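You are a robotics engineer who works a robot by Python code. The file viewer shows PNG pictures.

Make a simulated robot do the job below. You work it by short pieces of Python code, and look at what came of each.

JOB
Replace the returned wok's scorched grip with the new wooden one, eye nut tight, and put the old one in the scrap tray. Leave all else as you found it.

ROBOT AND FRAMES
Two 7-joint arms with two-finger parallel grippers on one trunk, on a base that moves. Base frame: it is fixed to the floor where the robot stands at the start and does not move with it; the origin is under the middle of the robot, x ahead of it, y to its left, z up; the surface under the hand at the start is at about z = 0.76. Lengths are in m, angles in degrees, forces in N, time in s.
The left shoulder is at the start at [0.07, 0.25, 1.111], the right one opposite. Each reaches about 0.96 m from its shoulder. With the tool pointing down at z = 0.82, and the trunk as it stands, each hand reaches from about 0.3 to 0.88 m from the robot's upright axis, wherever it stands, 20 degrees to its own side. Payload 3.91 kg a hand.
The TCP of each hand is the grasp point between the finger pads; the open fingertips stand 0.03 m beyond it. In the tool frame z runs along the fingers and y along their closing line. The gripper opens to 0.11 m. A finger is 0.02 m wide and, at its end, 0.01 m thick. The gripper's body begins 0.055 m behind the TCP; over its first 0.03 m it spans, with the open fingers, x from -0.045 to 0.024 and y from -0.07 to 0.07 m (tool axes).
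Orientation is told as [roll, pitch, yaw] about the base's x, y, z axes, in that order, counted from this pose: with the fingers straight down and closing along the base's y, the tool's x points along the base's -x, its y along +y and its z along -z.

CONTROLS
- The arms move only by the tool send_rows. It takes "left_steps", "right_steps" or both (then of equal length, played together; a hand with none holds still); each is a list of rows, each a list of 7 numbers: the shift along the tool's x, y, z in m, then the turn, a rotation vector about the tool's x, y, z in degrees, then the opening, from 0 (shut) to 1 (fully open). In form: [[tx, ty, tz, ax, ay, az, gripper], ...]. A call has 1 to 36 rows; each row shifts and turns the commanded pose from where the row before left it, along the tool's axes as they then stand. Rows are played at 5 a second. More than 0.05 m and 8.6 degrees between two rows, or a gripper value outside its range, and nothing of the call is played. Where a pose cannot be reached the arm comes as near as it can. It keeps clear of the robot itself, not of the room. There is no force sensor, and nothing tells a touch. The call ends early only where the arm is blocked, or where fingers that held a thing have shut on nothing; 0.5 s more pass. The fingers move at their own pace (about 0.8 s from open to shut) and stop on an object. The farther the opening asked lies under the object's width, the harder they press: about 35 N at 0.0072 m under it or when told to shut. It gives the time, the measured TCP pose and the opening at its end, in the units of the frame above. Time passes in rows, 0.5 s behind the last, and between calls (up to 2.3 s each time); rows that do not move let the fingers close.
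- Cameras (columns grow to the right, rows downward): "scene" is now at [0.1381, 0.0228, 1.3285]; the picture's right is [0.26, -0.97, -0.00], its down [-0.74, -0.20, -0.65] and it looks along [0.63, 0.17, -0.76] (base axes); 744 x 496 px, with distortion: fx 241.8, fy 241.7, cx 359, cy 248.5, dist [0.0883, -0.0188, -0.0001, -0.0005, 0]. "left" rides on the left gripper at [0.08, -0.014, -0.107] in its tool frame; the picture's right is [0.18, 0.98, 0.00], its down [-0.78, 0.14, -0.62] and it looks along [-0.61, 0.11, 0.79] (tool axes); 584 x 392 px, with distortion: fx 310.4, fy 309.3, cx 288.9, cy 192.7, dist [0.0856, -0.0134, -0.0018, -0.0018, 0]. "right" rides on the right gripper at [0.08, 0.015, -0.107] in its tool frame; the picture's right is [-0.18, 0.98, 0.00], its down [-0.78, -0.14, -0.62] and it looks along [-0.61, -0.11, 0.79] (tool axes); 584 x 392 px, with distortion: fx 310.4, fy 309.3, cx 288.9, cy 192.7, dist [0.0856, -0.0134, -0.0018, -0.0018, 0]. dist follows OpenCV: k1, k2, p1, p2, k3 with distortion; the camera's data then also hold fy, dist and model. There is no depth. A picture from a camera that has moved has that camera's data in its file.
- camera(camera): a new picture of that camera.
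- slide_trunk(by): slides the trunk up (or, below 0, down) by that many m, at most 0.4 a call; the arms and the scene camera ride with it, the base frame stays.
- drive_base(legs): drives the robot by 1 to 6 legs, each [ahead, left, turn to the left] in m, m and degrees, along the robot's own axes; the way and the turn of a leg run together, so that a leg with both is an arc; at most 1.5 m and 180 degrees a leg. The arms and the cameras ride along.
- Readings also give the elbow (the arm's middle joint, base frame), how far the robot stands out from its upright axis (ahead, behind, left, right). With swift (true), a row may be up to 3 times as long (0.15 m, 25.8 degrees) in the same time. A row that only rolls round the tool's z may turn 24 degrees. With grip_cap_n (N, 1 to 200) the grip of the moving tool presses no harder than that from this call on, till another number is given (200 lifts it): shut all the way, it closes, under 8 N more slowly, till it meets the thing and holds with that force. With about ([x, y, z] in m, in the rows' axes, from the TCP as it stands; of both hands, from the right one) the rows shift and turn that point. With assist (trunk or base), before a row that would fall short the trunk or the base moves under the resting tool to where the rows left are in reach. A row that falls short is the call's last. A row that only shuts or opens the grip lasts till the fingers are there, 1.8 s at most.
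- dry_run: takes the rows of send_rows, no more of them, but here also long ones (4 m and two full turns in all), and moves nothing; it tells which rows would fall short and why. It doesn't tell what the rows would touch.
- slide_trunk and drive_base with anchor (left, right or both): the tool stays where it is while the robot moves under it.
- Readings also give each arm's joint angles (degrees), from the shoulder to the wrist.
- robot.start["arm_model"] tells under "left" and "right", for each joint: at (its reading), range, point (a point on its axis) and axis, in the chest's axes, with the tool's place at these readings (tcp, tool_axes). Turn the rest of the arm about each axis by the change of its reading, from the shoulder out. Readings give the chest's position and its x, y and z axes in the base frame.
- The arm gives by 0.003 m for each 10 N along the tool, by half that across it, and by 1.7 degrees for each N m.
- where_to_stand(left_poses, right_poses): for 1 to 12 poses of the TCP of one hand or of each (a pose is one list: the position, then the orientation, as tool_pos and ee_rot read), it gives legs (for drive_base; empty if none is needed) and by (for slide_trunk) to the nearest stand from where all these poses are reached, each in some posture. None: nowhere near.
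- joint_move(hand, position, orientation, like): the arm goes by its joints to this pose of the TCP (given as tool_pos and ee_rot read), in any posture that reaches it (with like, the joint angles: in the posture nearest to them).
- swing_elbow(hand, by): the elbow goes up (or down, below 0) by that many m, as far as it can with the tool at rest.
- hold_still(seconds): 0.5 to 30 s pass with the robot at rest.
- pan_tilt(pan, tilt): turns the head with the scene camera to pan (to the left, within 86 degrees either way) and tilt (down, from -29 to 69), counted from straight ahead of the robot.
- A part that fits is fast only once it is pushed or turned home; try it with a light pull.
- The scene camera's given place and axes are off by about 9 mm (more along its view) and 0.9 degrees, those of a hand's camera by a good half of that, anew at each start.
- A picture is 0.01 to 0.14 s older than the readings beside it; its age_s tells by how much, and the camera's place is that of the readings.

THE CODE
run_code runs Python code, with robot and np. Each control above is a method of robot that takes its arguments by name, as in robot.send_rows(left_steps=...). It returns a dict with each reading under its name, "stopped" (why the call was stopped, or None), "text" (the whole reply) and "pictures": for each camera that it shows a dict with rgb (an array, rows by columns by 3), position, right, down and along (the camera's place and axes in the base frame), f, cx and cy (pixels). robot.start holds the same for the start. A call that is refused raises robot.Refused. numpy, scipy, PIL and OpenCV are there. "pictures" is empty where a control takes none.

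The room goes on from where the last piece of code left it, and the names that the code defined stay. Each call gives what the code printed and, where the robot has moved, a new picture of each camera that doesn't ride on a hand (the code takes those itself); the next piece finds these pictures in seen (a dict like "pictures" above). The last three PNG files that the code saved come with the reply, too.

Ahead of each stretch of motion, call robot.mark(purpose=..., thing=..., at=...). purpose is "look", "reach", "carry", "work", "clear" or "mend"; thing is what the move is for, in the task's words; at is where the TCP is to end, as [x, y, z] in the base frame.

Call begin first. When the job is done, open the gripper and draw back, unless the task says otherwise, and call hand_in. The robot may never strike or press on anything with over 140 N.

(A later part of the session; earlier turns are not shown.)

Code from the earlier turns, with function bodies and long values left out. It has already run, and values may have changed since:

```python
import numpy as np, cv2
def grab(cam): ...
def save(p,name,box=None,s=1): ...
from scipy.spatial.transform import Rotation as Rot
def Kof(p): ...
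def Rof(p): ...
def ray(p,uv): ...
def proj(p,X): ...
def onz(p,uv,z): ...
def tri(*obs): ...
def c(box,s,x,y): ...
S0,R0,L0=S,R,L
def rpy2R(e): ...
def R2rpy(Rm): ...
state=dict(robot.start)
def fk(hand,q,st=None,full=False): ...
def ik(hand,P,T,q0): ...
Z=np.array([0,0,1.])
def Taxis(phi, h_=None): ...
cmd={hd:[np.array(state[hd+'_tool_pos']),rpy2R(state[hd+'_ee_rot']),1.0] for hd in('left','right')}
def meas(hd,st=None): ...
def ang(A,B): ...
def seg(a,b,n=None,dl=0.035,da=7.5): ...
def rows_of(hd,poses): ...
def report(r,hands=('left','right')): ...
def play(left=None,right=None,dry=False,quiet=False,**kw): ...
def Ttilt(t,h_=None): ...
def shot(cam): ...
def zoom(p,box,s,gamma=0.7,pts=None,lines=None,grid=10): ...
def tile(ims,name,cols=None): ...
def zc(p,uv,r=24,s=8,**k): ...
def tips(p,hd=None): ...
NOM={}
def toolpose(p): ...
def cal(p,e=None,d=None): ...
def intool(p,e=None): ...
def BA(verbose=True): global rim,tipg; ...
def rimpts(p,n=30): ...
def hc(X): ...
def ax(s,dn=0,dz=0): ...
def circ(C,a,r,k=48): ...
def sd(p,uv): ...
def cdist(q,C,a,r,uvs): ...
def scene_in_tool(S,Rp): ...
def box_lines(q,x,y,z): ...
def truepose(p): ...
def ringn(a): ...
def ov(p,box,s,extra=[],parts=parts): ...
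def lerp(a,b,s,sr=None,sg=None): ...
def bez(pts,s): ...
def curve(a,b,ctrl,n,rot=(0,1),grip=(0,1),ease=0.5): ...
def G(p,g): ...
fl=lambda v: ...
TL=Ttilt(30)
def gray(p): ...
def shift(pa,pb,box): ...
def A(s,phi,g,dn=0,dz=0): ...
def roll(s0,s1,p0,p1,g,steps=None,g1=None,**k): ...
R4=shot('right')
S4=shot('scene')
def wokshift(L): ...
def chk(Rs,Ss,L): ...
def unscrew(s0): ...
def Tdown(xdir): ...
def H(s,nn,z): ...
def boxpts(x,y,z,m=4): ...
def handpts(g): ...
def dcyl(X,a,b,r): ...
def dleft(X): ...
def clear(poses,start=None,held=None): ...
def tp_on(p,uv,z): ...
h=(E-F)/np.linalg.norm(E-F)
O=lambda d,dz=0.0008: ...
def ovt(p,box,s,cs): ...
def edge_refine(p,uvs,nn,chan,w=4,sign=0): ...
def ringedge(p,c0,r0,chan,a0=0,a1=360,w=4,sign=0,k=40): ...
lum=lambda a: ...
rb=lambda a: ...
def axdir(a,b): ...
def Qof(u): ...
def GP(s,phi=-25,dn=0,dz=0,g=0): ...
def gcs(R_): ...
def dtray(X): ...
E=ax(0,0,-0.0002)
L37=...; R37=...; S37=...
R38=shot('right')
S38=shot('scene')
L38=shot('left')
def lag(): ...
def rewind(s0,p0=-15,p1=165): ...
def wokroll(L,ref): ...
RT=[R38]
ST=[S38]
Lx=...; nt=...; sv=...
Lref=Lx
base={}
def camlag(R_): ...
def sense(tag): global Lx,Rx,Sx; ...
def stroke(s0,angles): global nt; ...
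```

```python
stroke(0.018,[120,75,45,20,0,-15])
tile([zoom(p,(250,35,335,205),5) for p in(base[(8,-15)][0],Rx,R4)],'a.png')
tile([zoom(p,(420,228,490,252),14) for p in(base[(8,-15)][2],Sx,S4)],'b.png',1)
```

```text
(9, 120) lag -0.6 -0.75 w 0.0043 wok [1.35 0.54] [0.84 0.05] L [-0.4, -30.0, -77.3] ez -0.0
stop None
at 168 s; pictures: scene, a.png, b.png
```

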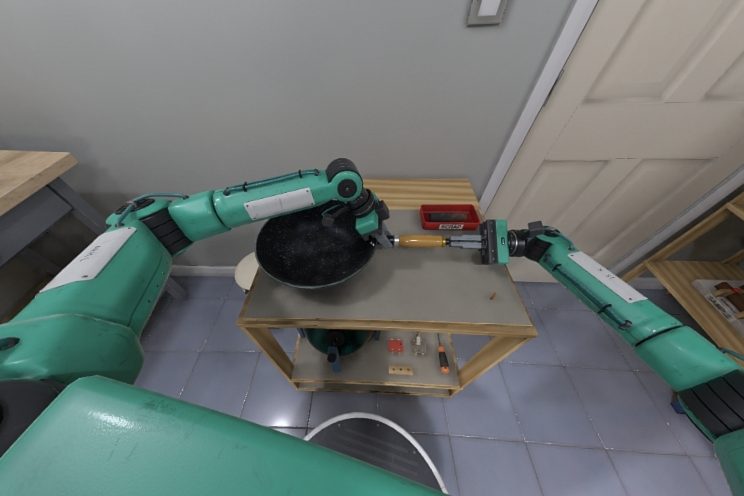

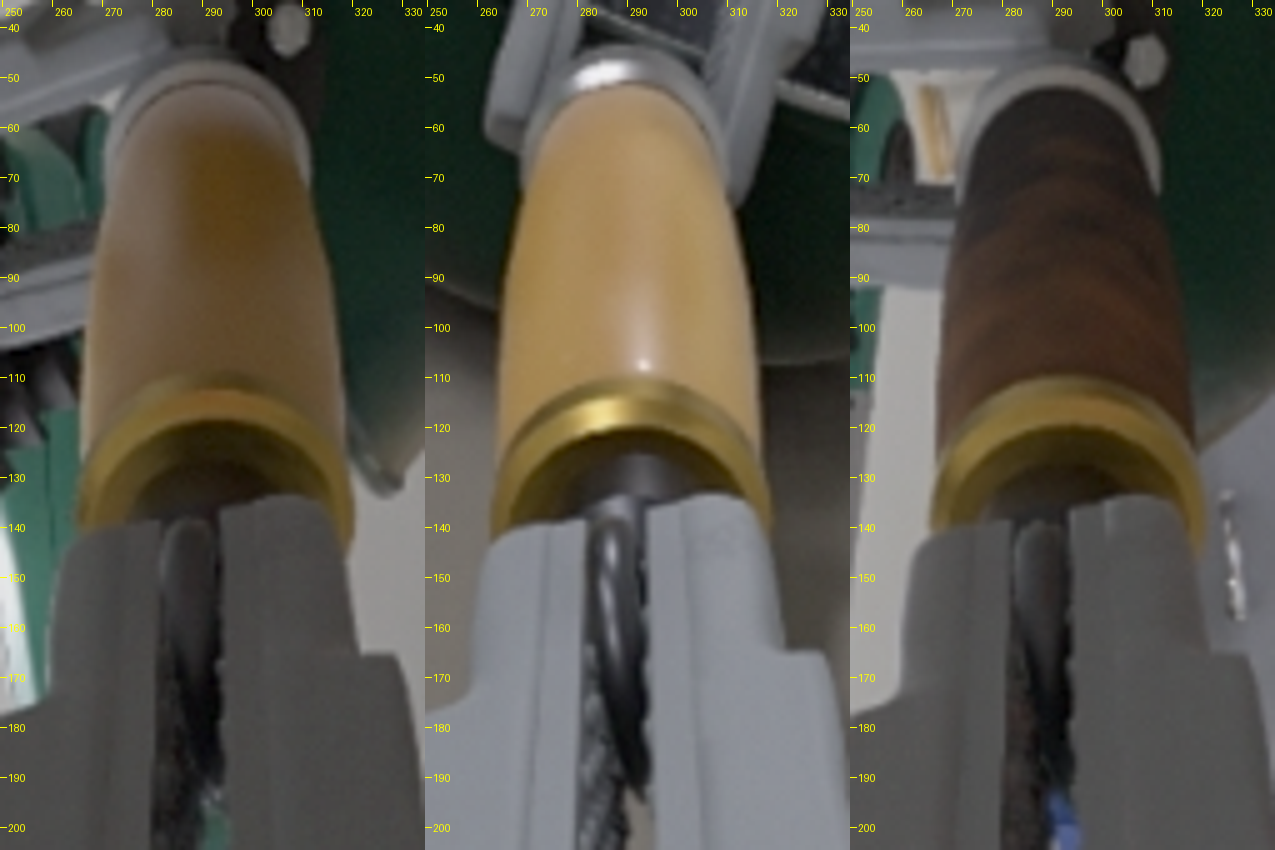

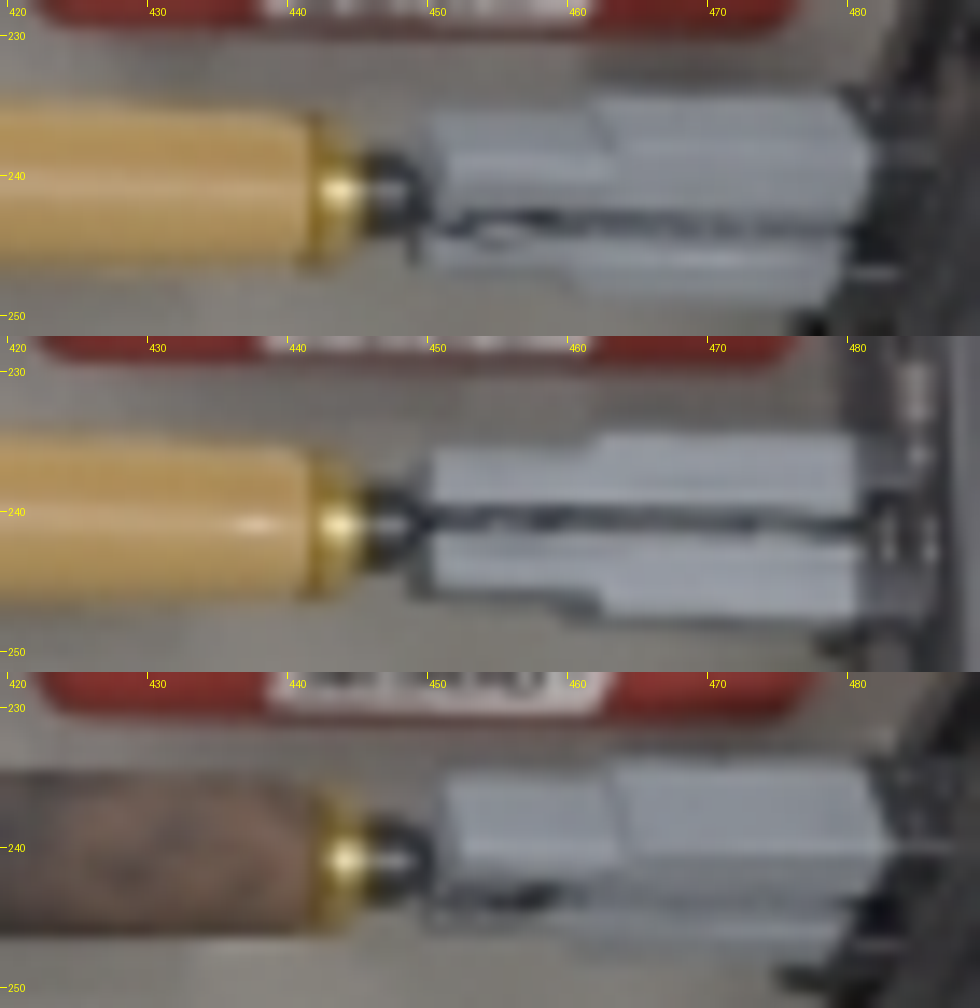

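```python
Rprev=Rx
r=play(None,[A(0.0179,114,0)],quiet=True);print(r['stopped']);sense((9,114))
tile([zoom(p,(265,105,315,205),8) for p in(base[(8,120)][0],Rprev,Rx)],'a.png')
```

```text
None
(9, 114) lag -1.1 -1.1 w 0.005 wok [1.98 0.79] [1.01 0.05] L [-0.4, -29.9, -77.0] ez 0.0
at 168 s; pictures: scene, a.png
```

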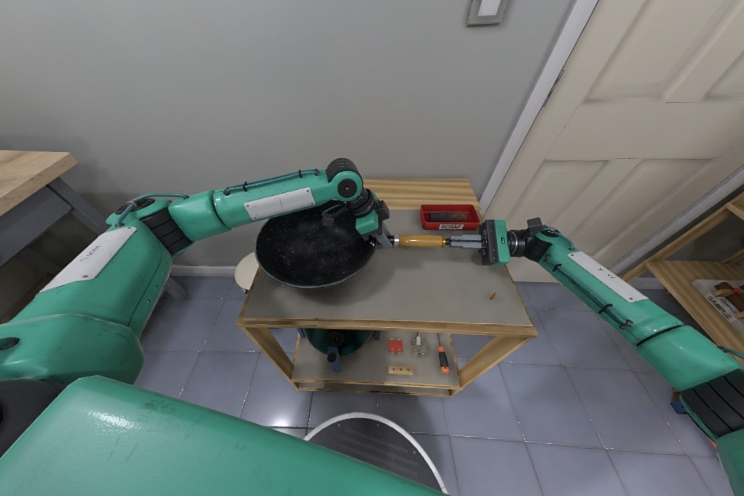

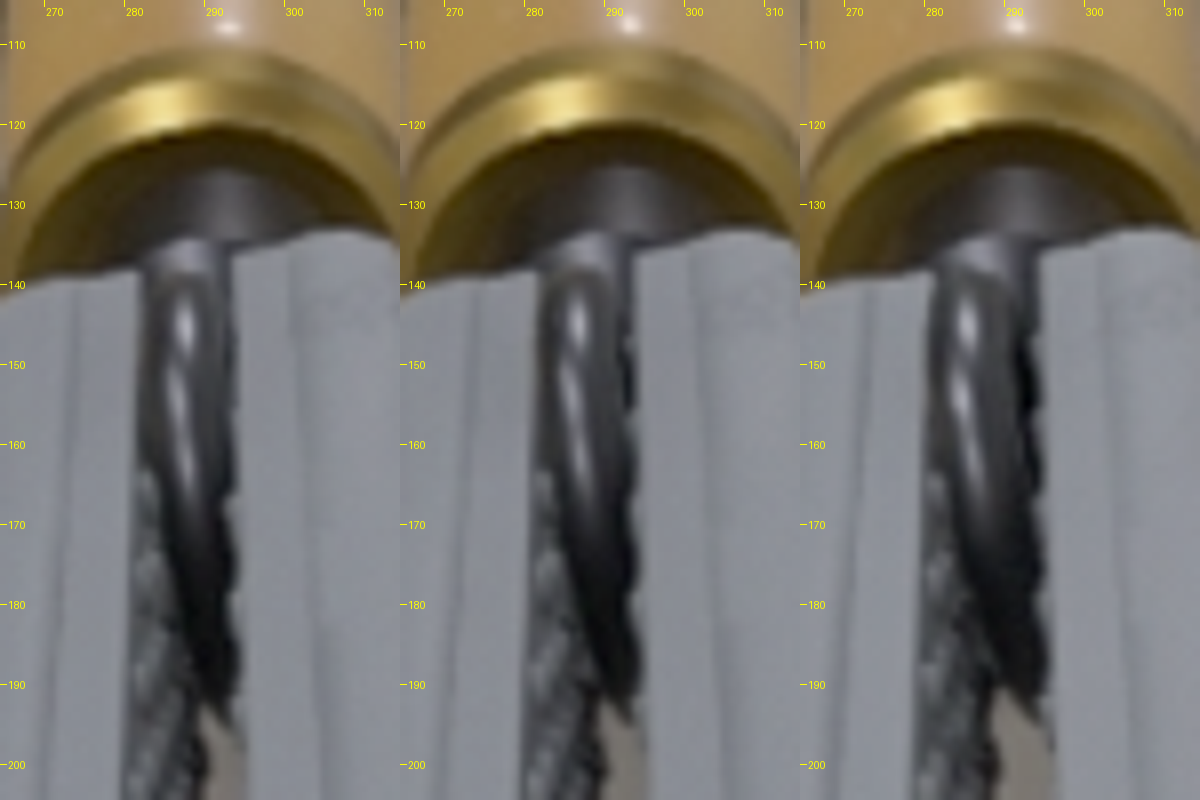

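```python
r0=G(cmd['right'],0.2);l0=G(cmd['left'],0.38)
Rend=[ax(0.11,0,0.06),Taxis(100),0.7];Lend=[l0[0]-0.11*TL[:,2]+0.02*Z,TL,0.7]
pr=[r0]+curve(r0,Rend,[ax(0.08)],7,grip=(0,1));pl=[l0]+curve(l0,Lend,[l0[0]-0.06*TL[:,2]],7,grip=(0.2,1))
clear(pr[1:],r0)
robot.mark(purpose='clear',thing="wok with its new grip",at=fl(Rend[0]))
r=play(pl,pr)
R40=shot('right');S40=shot('scene');L40=shot('left')
save(R40,'r.png',None,2);save(L40,'l.png',None,2)
tile([zoom(p,(225,165,560,345),4,grid=20) for p in(S0,S40)],'a.png',1)
```

```text
{('handle', 'fing'): (0.0157, 0), ('table', 'body'): (0.0263, 0), ('table', 'wrist'): (0.0255, 0)} max step 0.02 2.0
t 171.1 stopped None chest [0.0049, -0.0002, 1.1107]
left [0.5748 0.1367 0.9877] [0.1, -30.1, -77.3] w 0.0771 err(tool,mm) [ 2.6 -2.2 -0.8] [ 0.02 -0.1   0.21] q [76.9, 46.2, -66.3, 108.6, 94.2, -77.4, -17.0] elb [0.3527, 0.5249, 1.0524]
right [ 0.6497 -0.2055  0.9161] [88.2, 79.8, 10.3] w 0.0769 err(tool,mm) [ 1.2 -0.9  2.1] [-0.24 -0.37 -0.19] q [58.0, 42.2, -62.3, 68.2, -23.0, 80.9, -104.7] elb [0.3335, -0.5046, 0.9541]
at 171 s; pictures: scene, r.png, l.png, a.png
```

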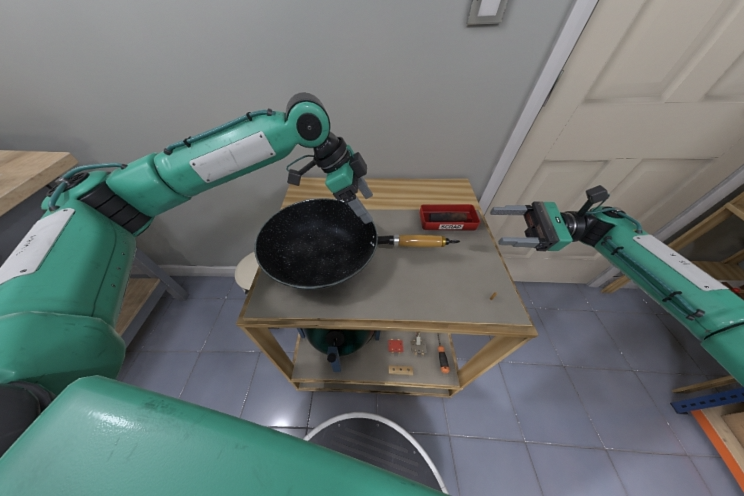

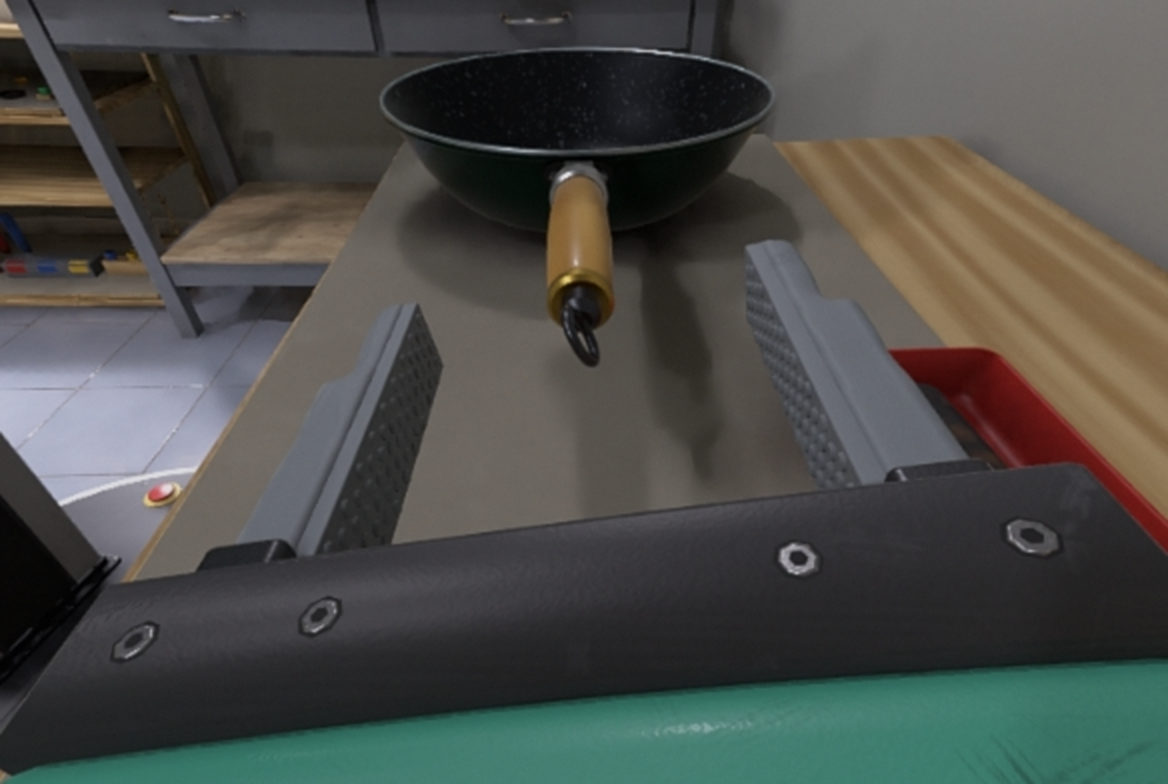

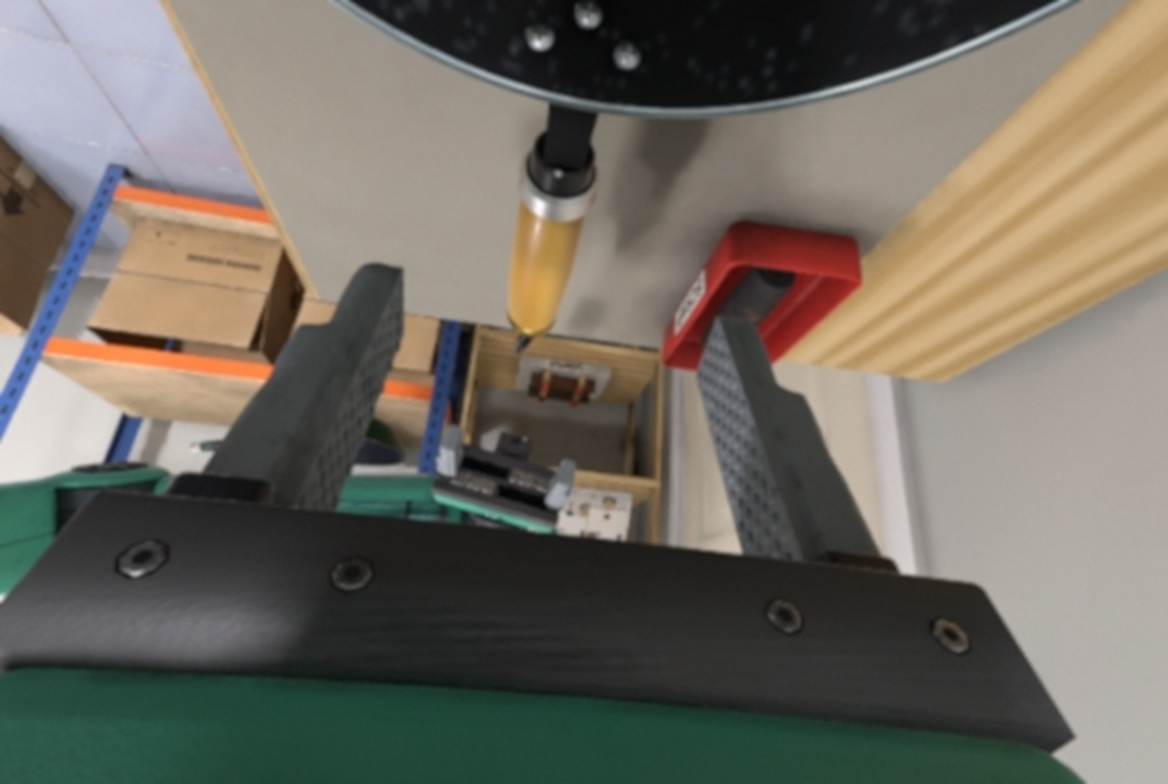

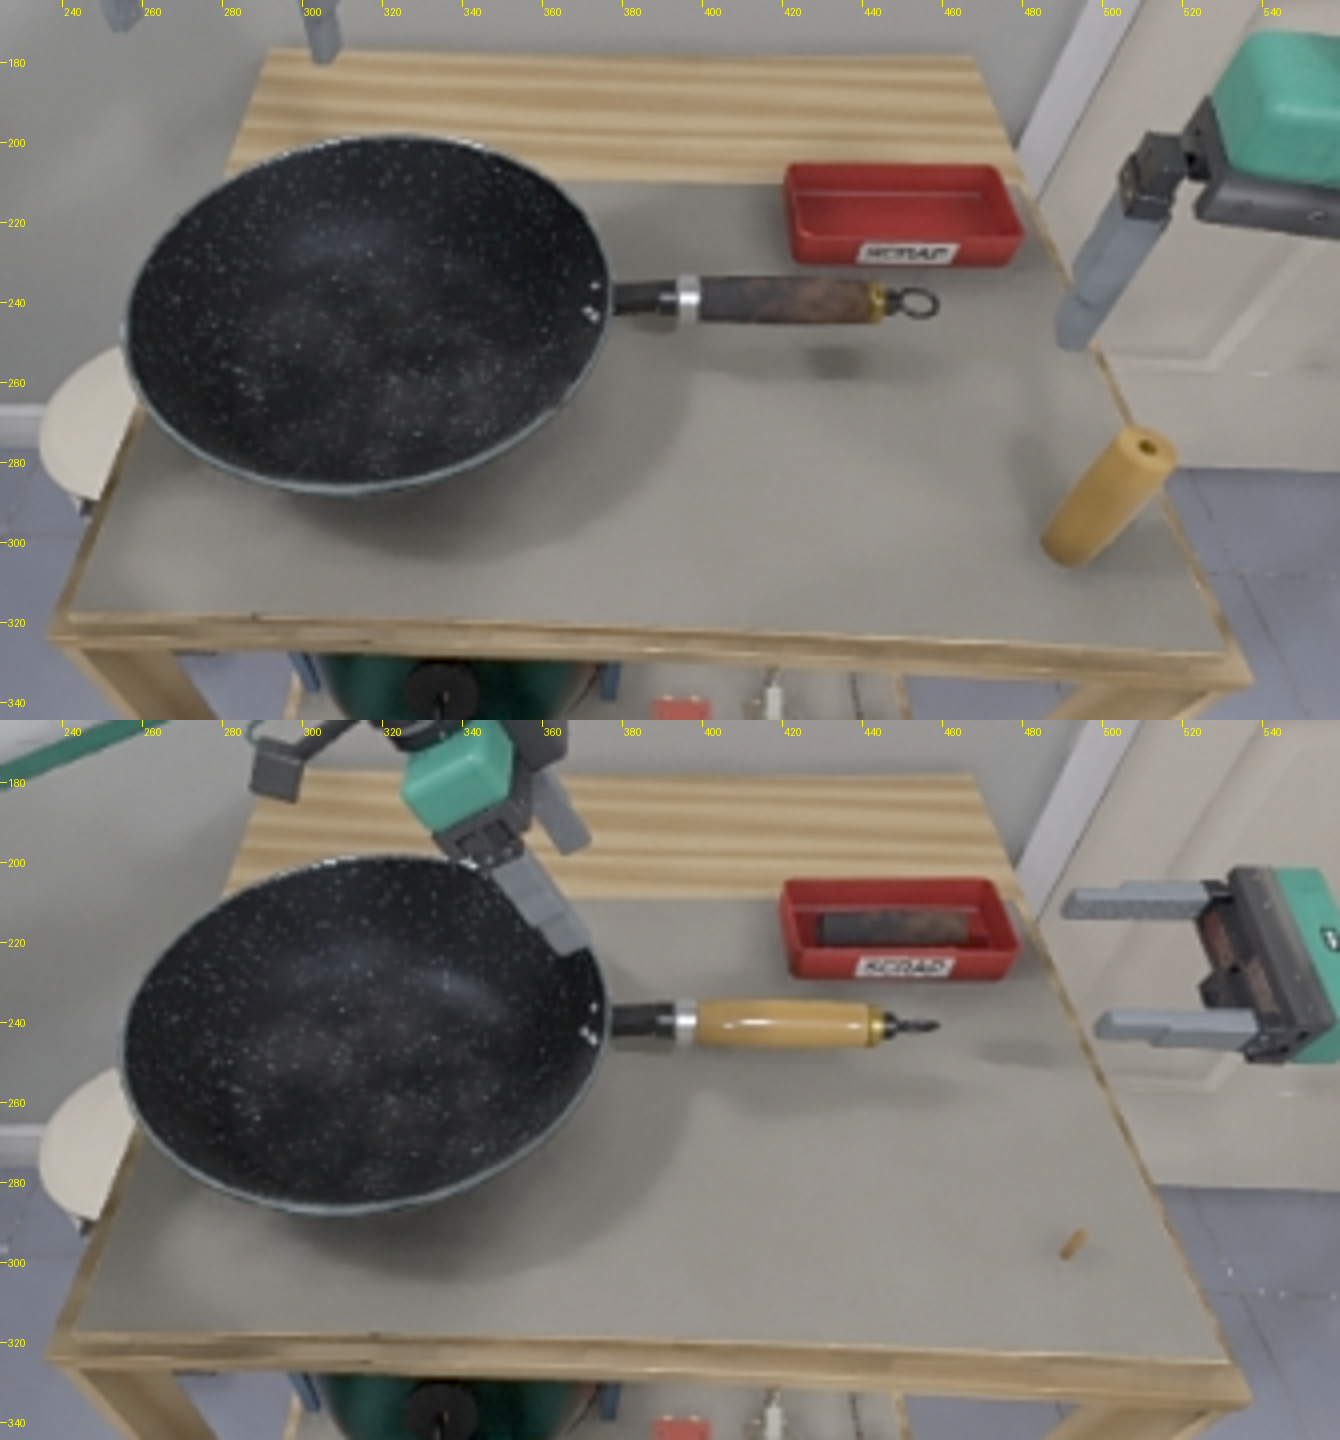

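Request:
hand_in()

```text
Handed in.
```

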